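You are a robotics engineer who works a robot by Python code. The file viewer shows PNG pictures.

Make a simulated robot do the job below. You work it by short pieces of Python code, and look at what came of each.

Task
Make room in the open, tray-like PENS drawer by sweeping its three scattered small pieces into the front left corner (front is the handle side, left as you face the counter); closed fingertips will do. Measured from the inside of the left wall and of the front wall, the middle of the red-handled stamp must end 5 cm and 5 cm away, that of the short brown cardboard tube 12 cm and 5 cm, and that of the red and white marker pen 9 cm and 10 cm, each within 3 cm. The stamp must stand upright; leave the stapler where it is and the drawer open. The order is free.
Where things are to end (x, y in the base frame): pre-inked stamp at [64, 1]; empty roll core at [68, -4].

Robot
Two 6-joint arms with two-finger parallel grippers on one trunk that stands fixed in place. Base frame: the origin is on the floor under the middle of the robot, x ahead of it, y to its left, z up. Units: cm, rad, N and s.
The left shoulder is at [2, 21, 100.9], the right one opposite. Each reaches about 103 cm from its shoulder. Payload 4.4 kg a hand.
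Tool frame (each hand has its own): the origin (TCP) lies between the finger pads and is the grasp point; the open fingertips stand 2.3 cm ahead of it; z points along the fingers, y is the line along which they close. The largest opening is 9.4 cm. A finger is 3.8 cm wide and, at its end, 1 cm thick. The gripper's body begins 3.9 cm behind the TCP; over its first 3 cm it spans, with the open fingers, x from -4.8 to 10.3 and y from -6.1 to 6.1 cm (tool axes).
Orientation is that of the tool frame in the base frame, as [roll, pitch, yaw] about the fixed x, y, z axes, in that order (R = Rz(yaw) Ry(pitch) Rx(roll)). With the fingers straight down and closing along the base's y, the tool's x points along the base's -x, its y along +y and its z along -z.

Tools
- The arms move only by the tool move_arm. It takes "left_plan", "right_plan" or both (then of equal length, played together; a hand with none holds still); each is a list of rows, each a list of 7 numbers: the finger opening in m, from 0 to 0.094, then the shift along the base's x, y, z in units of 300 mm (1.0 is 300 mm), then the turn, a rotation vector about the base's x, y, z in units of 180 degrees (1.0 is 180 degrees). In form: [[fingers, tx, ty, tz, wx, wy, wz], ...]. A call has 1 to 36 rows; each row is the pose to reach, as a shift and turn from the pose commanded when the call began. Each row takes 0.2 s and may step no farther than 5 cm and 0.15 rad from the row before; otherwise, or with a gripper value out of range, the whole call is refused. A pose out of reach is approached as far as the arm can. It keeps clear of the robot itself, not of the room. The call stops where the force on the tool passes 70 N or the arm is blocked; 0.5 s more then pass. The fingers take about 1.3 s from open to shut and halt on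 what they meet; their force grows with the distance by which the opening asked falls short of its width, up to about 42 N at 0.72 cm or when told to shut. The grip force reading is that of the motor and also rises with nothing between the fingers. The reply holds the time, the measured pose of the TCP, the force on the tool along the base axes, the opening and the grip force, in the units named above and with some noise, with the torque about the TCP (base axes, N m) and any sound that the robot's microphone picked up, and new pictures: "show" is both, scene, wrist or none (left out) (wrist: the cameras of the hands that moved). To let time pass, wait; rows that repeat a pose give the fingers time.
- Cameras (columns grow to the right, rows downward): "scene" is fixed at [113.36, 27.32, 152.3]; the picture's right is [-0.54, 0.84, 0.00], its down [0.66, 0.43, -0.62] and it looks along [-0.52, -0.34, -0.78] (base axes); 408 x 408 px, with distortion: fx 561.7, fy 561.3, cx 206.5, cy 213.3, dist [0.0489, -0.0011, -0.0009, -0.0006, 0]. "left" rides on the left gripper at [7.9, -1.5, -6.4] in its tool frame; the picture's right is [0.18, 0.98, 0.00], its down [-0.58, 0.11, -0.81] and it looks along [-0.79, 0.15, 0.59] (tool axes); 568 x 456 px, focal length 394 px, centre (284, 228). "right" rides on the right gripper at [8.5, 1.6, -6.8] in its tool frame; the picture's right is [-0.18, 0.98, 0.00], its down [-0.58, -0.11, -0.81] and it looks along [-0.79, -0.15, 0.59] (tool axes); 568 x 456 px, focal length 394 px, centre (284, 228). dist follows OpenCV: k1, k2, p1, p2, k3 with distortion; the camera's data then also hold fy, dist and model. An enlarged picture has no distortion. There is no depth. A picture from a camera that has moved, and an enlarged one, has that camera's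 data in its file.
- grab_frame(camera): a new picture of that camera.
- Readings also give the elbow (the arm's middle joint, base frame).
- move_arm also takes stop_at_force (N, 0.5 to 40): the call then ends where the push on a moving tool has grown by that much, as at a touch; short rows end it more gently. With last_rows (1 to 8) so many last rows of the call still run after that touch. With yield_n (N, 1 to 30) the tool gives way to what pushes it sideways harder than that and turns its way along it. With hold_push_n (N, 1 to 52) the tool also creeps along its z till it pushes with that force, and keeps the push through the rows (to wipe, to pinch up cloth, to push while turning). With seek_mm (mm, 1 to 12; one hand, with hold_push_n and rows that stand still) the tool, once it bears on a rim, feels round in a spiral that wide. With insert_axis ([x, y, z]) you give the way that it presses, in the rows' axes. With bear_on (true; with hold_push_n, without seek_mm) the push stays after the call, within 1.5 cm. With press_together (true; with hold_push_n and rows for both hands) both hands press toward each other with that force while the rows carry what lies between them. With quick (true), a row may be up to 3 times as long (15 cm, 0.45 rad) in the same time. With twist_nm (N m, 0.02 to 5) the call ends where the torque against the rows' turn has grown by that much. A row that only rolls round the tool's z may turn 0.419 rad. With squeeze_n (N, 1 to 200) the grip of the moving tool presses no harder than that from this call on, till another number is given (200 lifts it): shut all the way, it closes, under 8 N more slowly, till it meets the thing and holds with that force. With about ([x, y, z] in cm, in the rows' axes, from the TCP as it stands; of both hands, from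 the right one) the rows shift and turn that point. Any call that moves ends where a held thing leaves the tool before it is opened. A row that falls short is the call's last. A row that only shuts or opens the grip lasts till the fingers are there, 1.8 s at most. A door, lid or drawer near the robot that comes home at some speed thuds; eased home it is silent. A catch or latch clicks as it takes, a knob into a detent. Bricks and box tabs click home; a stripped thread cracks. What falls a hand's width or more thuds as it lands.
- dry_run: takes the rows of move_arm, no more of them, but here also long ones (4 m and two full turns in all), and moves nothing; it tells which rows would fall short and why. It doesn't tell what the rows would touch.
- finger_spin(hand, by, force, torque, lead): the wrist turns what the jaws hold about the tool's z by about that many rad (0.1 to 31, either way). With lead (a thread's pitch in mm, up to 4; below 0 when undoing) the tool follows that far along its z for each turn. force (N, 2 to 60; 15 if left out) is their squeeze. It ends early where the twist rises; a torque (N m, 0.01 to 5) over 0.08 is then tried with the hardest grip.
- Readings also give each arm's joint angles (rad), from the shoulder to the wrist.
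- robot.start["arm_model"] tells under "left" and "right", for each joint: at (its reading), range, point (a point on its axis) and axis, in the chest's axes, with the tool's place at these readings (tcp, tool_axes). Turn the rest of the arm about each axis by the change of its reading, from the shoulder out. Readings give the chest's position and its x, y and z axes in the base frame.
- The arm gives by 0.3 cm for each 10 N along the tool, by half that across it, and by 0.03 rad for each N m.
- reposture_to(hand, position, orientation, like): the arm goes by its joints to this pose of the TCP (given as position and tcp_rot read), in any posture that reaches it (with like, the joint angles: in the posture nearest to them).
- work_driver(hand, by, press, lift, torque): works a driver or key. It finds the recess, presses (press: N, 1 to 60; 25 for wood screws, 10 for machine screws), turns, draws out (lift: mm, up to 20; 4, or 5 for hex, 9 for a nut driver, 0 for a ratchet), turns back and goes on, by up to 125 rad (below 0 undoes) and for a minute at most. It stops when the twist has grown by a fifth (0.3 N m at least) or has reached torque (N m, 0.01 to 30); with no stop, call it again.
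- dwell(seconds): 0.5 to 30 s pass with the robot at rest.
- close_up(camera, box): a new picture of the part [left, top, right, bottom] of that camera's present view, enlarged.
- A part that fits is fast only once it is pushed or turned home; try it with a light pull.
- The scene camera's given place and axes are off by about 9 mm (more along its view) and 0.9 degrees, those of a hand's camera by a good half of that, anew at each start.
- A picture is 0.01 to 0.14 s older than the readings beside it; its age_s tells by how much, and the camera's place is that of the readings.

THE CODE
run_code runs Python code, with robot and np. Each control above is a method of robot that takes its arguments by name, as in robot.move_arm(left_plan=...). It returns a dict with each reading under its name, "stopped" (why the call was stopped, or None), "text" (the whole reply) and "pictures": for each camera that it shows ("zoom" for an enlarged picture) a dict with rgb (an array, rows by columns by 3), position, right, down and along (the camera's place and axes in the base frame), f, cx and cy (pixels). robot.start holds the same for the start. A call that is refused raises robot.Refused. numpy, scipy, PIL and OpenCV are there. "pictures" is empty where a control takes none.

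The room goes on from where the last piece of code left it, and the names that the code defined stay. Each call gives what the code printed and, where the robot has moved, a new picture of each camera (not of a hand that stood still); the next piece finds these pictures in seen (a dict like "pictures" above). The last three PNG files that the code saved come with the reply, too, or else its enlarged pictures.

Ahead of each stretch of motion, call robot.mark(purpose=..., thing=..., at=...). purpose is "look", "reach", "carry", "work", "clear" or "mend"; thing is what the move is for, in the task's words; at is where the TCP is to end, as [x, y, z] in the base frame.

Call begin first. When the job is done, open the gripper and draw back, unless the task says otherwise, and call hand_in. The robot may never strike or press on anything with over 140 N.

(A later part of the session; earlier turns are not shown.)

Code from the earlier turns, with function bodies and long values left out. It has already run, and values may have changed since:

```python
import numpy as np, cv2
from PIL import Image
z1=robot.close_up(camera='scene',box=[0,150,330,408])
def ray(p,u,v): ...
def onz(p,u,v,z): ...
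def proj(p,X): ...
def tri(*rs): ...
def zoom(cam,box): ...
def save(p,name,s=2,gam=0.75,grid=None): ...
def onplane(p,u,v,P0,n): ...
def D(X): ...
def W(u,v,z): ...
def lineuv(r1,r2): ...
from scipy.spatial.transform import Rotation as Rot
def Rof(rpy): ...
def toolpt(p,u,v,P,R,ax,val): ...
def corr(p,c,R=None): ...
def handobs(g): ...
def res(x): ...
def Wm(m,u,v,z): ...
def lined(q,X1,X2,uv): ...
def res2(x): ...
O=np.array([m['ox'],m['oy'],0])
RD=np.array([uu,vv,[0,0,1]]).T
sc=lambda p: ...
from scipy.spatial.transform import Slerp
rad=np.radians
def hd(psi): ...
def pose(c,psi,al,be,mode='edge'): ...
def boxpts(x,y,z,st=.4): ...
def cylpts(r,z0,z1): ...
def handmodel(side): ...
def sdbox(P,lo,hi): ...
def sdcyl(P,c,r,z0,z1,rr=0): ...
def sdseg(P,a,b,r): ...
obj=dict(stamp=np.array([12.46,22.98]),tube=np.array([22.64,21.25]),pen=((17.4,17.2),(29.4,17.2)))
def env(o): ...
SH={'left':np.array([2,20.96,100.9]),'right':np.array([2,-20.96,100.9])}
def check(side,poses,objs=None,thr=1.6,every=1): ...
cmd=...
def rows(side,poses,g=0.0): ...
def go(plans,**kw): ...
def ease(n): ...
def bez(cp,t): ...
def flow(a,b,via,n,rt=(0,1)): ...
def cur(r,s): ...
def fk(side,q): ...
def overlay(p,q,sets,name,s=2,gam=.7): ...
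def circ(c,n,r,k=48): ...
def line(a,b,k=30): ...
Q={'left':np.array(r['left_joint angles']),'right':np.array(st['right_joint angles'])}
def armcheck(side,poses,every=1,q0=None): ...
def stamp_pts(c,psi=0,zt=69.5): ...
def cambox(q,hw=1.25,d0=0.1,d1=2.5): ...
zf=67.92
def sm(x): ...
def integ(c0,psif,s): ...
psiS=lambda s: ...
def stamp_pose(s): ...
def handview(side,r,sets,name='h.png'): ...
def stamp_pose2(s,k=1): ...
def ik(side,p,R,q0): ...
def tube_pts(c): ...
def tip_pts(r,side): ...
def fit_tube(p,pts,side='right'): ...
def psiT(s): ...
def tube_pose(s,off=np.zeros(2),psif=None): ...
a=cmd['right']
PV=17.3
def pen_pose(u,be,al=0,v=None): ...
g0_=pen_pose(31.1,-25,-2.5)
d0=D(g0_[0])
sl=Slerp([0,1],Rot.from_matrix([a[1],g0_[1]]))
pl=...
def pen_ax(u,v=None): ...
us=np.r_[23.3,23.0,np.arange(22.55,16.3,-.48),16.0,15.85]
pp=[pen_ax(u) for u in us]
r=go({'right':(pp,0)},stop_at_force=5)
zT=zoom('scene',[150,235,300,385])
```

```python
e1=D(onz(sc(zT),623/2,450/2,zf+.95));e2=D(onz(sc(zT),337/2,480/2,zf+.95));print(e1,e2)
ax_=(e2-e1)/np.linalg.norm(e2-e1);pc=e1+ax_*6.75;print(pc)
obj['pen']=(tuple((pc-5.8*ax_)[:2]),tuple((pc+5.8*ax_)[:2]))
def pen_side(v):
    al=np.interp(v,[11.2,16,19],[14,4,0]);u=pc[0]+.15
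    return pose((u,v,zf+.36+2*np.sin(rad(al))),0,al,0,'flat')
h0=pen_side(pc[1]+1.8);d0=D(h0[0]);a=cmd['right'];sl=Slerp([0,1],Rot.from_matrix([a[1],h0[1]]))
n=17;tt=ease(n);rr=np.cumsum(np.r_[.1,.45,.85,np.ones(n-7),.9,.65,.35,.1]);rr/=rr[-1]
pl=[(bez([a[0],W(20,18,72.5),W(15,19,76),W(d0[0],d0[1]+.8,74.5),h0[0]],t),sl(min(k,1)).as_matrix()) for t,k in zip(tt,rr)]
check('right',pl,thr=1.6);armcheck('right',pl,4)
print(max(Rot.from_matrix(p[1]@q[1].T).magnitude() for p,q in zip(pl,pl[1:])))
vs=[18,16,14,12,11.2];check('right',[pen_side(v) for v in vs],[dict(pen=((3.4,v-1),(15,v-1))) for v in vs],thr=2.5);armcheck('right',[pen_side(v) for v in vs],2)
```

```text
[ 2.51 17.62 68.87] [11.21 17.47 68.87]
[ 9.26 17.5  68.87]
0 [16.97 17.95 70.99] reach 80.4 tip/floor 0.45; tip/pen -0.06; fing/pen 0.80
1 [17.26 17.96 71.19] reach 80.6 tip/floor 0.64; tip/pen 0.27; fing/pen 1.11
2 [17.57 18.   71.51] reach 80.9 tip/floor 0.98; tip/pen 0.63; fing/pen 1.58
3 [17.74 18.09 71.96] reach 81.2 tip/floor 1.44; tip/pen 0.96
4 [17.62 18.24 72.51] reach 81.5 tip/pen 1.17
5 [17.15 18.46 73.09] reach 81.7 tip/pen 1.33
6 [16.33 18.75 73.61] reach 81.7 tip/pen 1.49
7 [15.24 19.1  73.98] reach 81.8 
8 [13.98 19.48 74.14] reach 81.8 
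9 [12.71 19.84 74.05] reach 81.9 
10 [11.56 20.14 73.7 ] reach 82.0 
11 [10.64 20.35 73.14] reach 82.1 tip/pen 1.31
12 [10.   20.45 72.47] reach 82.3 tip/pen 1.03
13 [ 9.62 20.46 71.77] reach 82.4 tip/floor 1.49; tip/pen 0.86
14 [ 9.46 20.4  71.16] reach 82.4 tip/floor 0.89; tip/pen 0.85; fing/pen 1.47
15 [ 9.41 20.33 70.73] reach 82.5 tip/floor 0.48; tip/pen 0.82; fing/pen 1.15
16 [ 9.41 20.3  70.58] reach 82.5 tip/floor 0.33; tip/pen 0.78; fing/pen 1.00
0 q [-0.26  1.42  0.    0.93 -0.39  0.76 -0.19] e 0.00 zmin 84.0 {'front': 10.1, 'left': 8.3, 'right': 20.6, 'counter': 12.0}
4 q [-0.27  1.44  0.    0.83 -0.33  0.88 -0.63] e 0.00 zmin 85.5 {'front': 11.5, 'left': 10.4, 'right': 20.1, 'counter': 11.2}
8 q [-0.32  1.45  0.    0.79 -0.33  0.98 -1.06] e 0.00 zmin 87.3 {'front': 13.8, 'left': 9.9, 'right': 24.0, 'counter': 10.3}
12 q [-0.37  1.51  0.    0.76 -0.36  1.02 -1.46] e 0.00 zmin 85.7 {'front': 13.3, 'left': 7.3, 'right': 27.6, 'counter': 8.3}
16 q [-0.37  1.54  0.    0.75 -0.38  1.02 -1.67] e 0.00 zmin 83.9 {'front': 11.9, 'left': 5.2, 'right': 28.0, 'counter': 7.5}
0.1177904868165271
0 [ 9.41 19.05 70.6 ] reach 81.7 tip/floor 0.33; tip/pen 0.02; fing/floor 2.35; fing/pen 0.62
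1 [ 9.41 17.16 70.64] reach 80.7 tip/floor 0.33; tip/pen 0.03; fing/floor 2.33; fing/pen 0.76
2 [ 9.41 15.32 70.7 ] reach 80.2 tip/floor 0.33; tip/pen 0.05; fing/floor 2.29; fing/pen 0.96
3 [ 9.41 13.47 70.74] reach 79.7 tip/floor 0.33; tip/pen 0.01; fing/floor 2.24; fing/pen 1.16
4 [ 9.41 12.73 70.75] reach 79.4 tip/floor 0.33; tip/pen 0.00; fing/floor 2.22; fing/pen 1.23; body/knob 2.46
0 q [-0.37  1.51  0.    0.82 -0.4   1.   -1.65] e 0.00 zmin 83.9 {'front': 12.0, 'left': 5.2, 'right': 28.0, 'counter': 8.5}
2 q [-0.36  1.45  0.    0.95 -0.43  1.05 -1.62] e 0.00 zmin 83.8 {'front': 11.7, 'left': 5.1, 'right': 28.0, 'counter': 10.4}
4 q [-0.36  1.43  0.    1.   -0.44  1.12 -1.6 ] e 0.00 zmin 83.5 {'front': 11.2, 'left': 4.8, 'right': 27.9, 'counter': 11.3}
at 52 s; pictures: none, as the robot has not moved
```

```python
robot.mark(purpose='reach',thing='red and white marker pen',at=[float(a) for a in h0[0]])
r=go({'right':(pl,0)})
def pen_side(v):
    al=np.interp(v,[11.2,16,19],[12,4,0]);u=pc[0]+.15
    return pose((u,v,zf+.36+2*np.sin(rad(al))),0,al,0,'flat')
if not r['stopped']:
    vs=np.r_[19.05,18.75,18.45,18.15,np.arange(17.75,12.3,-.42),12.3,11.95,11.65,11.45,11.3,11.2]
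    pp=[pen_side(v) for v in vs]
    robot.mark(purpose='work',thing='red and white marker pen',at=[float(a) for a in pp[-1][0]])
    r=go({'right':(pp,0)},stop_at_force=5);Q['right']=np.array(r['right_joint angles'])
    p6,q6=handview('right',r,[(line(W(2.5,10.2,zf+.95),W(16,10.2,zf+.95)),(255,255,0))])
zT=zoom('scene',[150,205,300,355]);save(zT,'a.png',gam=.6)
```

```text
right at [ 9.4  20.33 70.45] err [ 0.02  0.02 -0.13] [ 0.18 -0.04  0.07] F [-0.1, 0.7, -0.7] w 0.01 q [-0.372, 1.541, 0.0, 0.74, -0.38, 1.023, -1.674]
stopped: None clock 56.1 []
right at [ 9.46 12.75 70.7 ] err [ 0.1   0.02 -0.04] [ 0.01 -0.28 -0.1 ] F [0.0, -0.6, 0.4] w 0.01 q [-0.354, 1.414, 0.0, 1.049, -0.449, 1.061, -1.588]
stopped: None clock 61.0 []
at 61 s; pictures: scene, right, h.png, a.png
```

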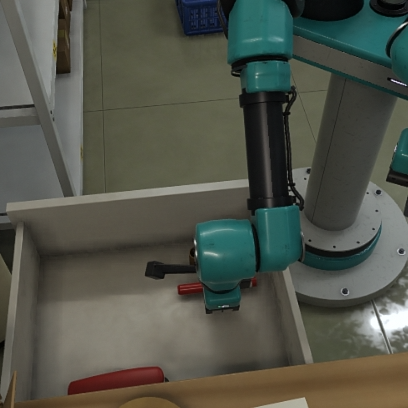

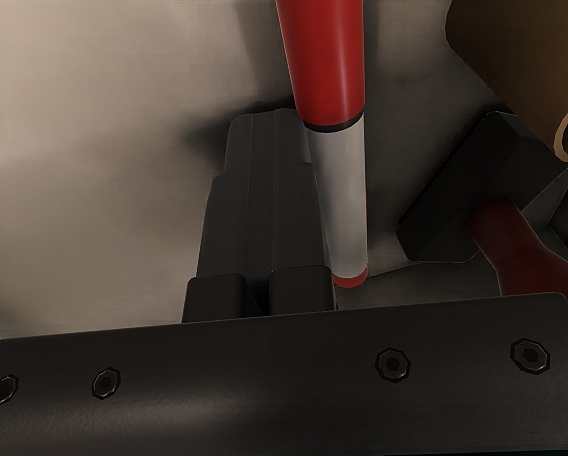

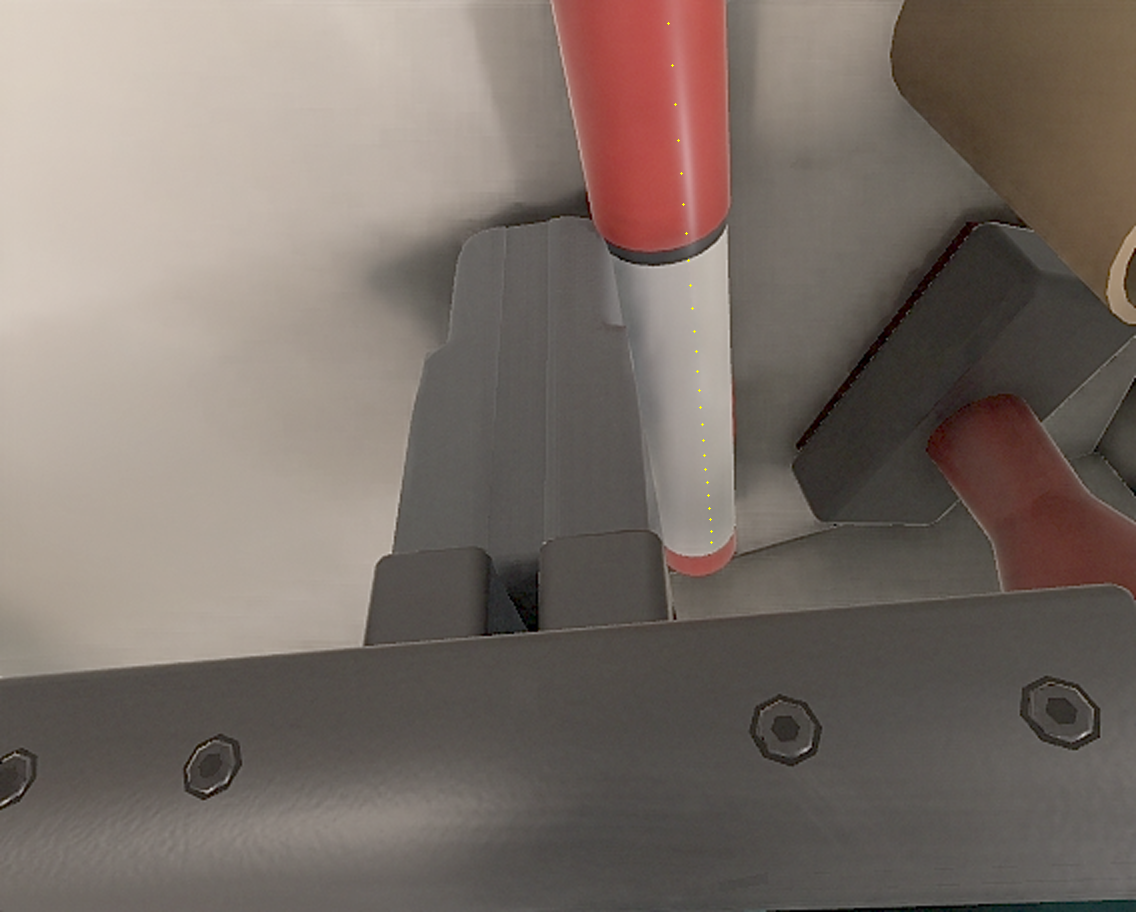

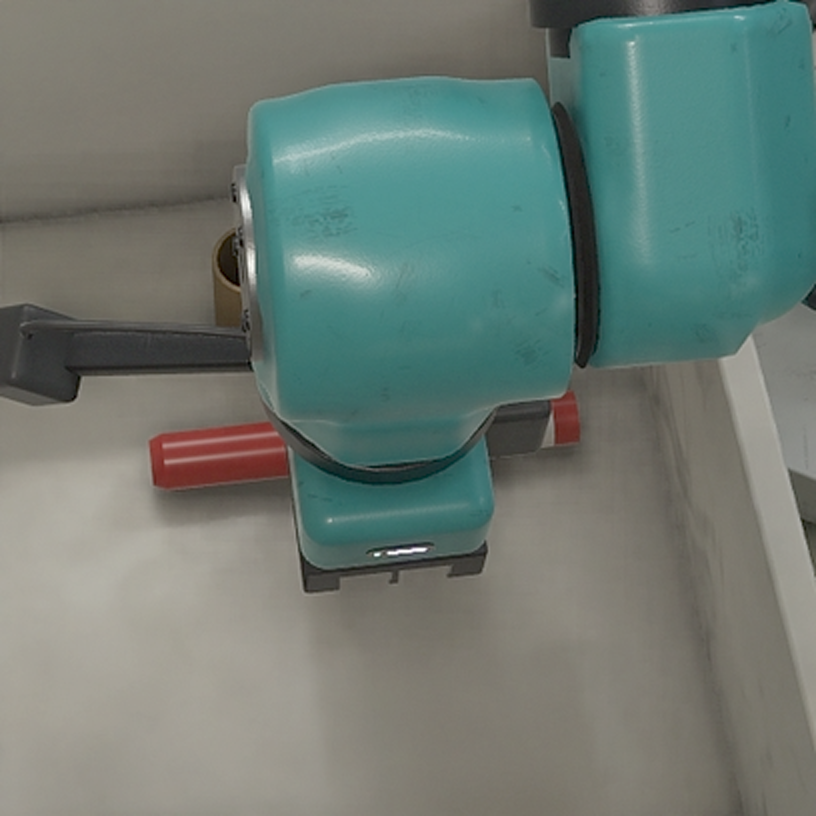

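```python
print(D(onz(sc(zT),150/2,463/2,zf+1)),D(onz(sc(zT),578/2,417/2,zf+.95)))
obj['pen']=((3.4,10.35),(15,10.35))
a=cmd['right'];parkR=(W(21,-8,94),pose((0,0,0),40,0,0,'flat')[1]);sl=Slerp([0,1],Rot.from_matrix([a[1],parkR[1]]))
tt=np.r_[.004,.012,.024+.976*ease(20)]
pl=[(bez([a[0],W(9.5,19,71.5),W(13,18,90),W(17,8,96),parkR[0]],t),sl(sm((t-.25)/.75)).as_matrix()) for t in tt]
check('right',pl,thr=2.5);stp=max(np.linalg.norm(p[0]-q[0]) for p,q in zip(pl,pl[1:]));print(stp)
print(robot.dry_run(right_plan=rows('right',pl))['text'])
```

```text
[16.18 10.6  68.92] [ 2.6  10.69 68.87]
0 [ 9.41 12.76 70.75] reach 78.9 tip/floor 0.34; tip/pen -0.04; fing/floor 2.26; fing/pen 1.13; body/knob 2.29
1 [ 9.42 12.95 70.79] reach 79.1 tip/floor 0.38; tip/pen 0.15; fing/floor 2.30; fing/pen 1.26; body/knob 2.48
2 [ 9.44 13.4  70.93] reach 79.5 tip/floor 0.52; tip/pen 0.59; fing/floor 2.44; fing/pen 1.64
3 [ 9.48 13.84 71.16] reach 79.9 tip/floor 0.75; tip/pen 1.04; fing/pen 2.10
4 [ 9.57 14.46 71.66] reach 80.4 tip/floor 1.25; tip/pen 1.74
5 [ 9.75 15.13 72.57] reach 81.0 tip/floor 2.16
6 [10.05 15.73 73.96] reach 81.4 
7 [10.48 16.11 75.86] reach 81.7 
8 [11.05 16.16 78.21] reach 81.8 
9 [11.77 15.79 80.86] reach 81.4 
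10 [12.62 14.92 83.65] reach 80.6 
11 [13.56 13.53 86.35] reach 79.3 
12 [14.57 11.64 88.8 ] reach 77.7 
13 [15.62  9.32 90.84] reach 75.7 
14 [16.66  6.65 92.39] reach 73.6 
15 [17.65  3.79 93.45] reach 71.3 
16 [18.57  0.88 94.06] reach 69.1 
17 [19.38 -1.89 94.3 ] reach 67.1 
18 [20.05 -4.33 94.3 ] reach 65.4 
19 [20.56 -6.28 94.18] reach 64.1 
20 [20.89 -7.55 94.05] reach 63.2 
21 [21. -8. 94.] reach 63.0 
3.265458753563126
every row is in reach
at 61 s; pictures: scene
```

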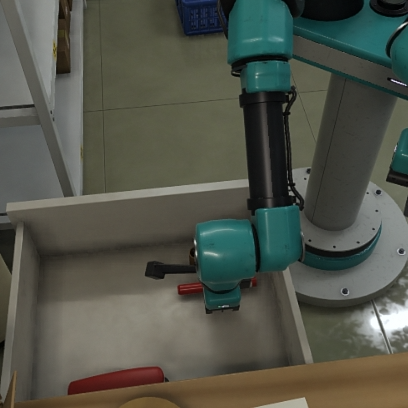

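```python
robot.mark(purpose='clear',thing='red and white marker pen',at=[float(a) for a in parkR[0]])
gop=np.clip((np.arange(len(pl))-8)/9,0,1)*.094
r=go({'right':(pl,gop),'left':([cmd['left']]*len(pl),gop)})
zU=zoom('scene',[165,210,275,320]);save(zU,'a.png',gam=.6)
zV=zoom('scene',[0,150,330,408])
Image.fromarray(np.hstack([z1['pictures']['zoom']['rgb'],zV['rgb'],np.clip(3*np.abs(zV['rgb'].astype(int)-z1['pictures']['zoom']['rgb']),0,255).astype(np.uint8)])).save('b.png')
```

```text
right at [21.03 -7.94 94.03] err [0.07 0.01 0.03] [0.06 0.09 0.02] F [0.8, -0.8, 0.3] w 9.36 q [-0.185, 0.686, 0.0, 1.768, -0.48, 0.817, -1.031]
left at [-17.04  15.07  94.06] err [0.02 0.07 0.06] [ 0.02  0.06 -0.34] F [-0.7, 0.3, 0.7] w 9.38 q [-0.113, 0.545, 0.0, 2.004, -0.548, 0.716, 0.742]
stopped: None clock 65.7 []
at 66 s; pictures: scene, right, left, a.png, b.png
```

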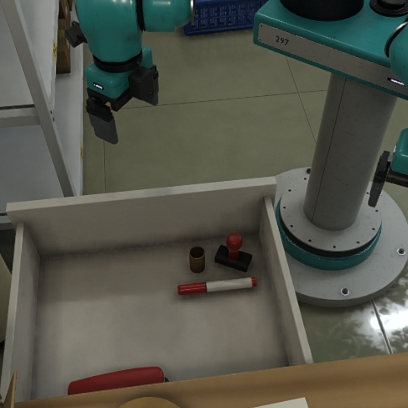

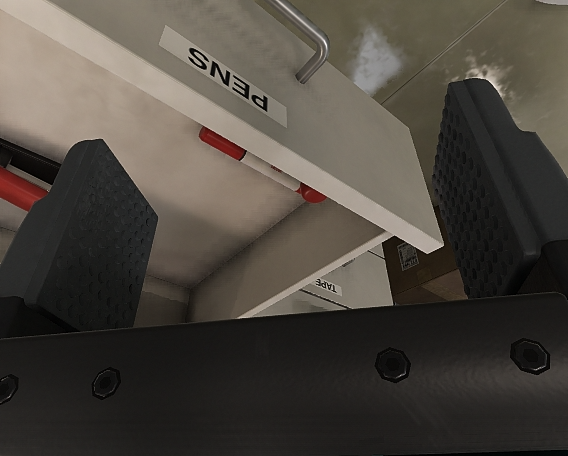

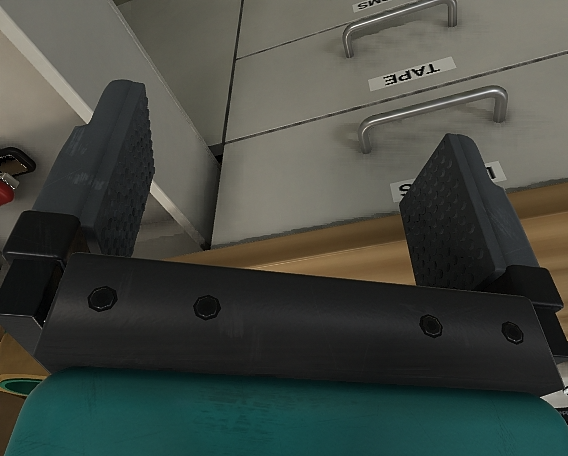

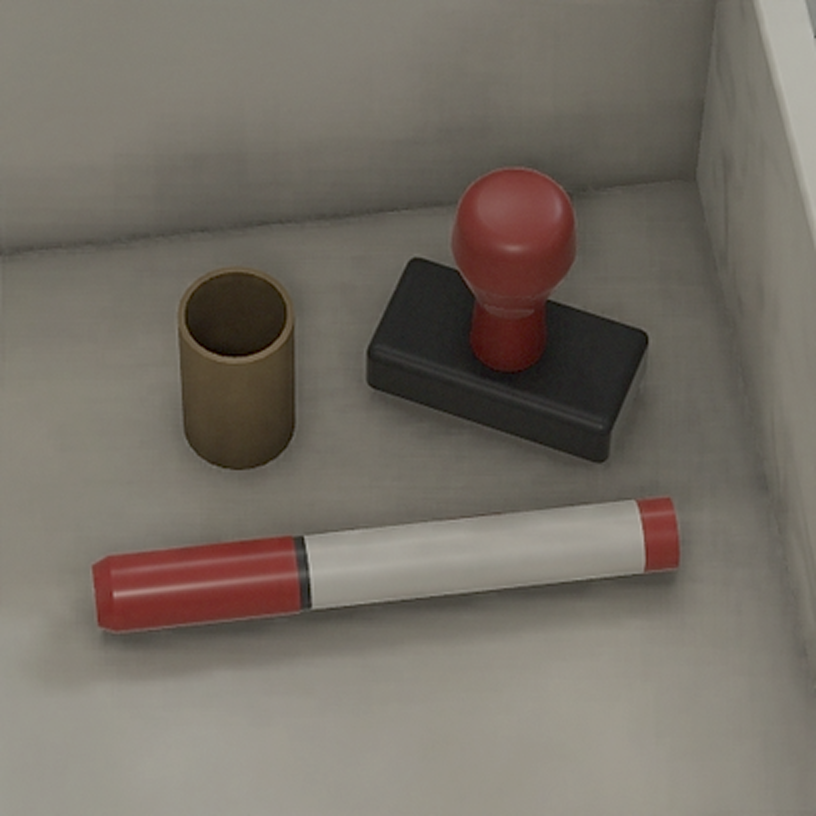

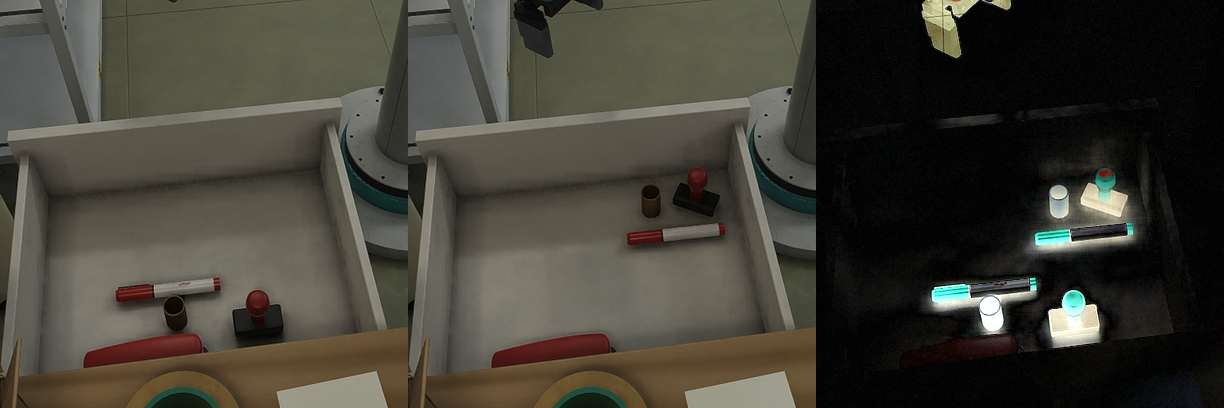

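```python
q=sc(zU)
S_=np.mean([onz(q,u/2,v/2,69.65) for u,v in((412,255),(652,332),(610,428),(365,348))],0)
T_=onz(q,236/2,315/2,zf+4.5);P_=(onz(q,95/2,595/2,zf+1)+onz(q,679/2,533/2,zf+.95))/2
print('corner',D(onz(q,696/2,178/2,zf)))
for n_,X,t in(('stamp',S_,(5,5)),('tube',T_,(12,5)),('pen',P_,(9,10))): print(n_,D(X)[:2],'base',X[:2],'off %.2f'%np.linalg.norm(D(X)[:2]-t))
```

```text
corner [ 0.09  0.12 67.92]
stamp [5.72 5.44] base [64.46  1.14] off 0.84
tube [12.24  5.74] base [68.88 -3.66] off 0.78
pen [ 9.36 10.69] base [70.82  1.74] off 0.78
at 66 s; pictures: none, as the robot has not moved
```

Request:
hand_in()

```text
Handed in.
```

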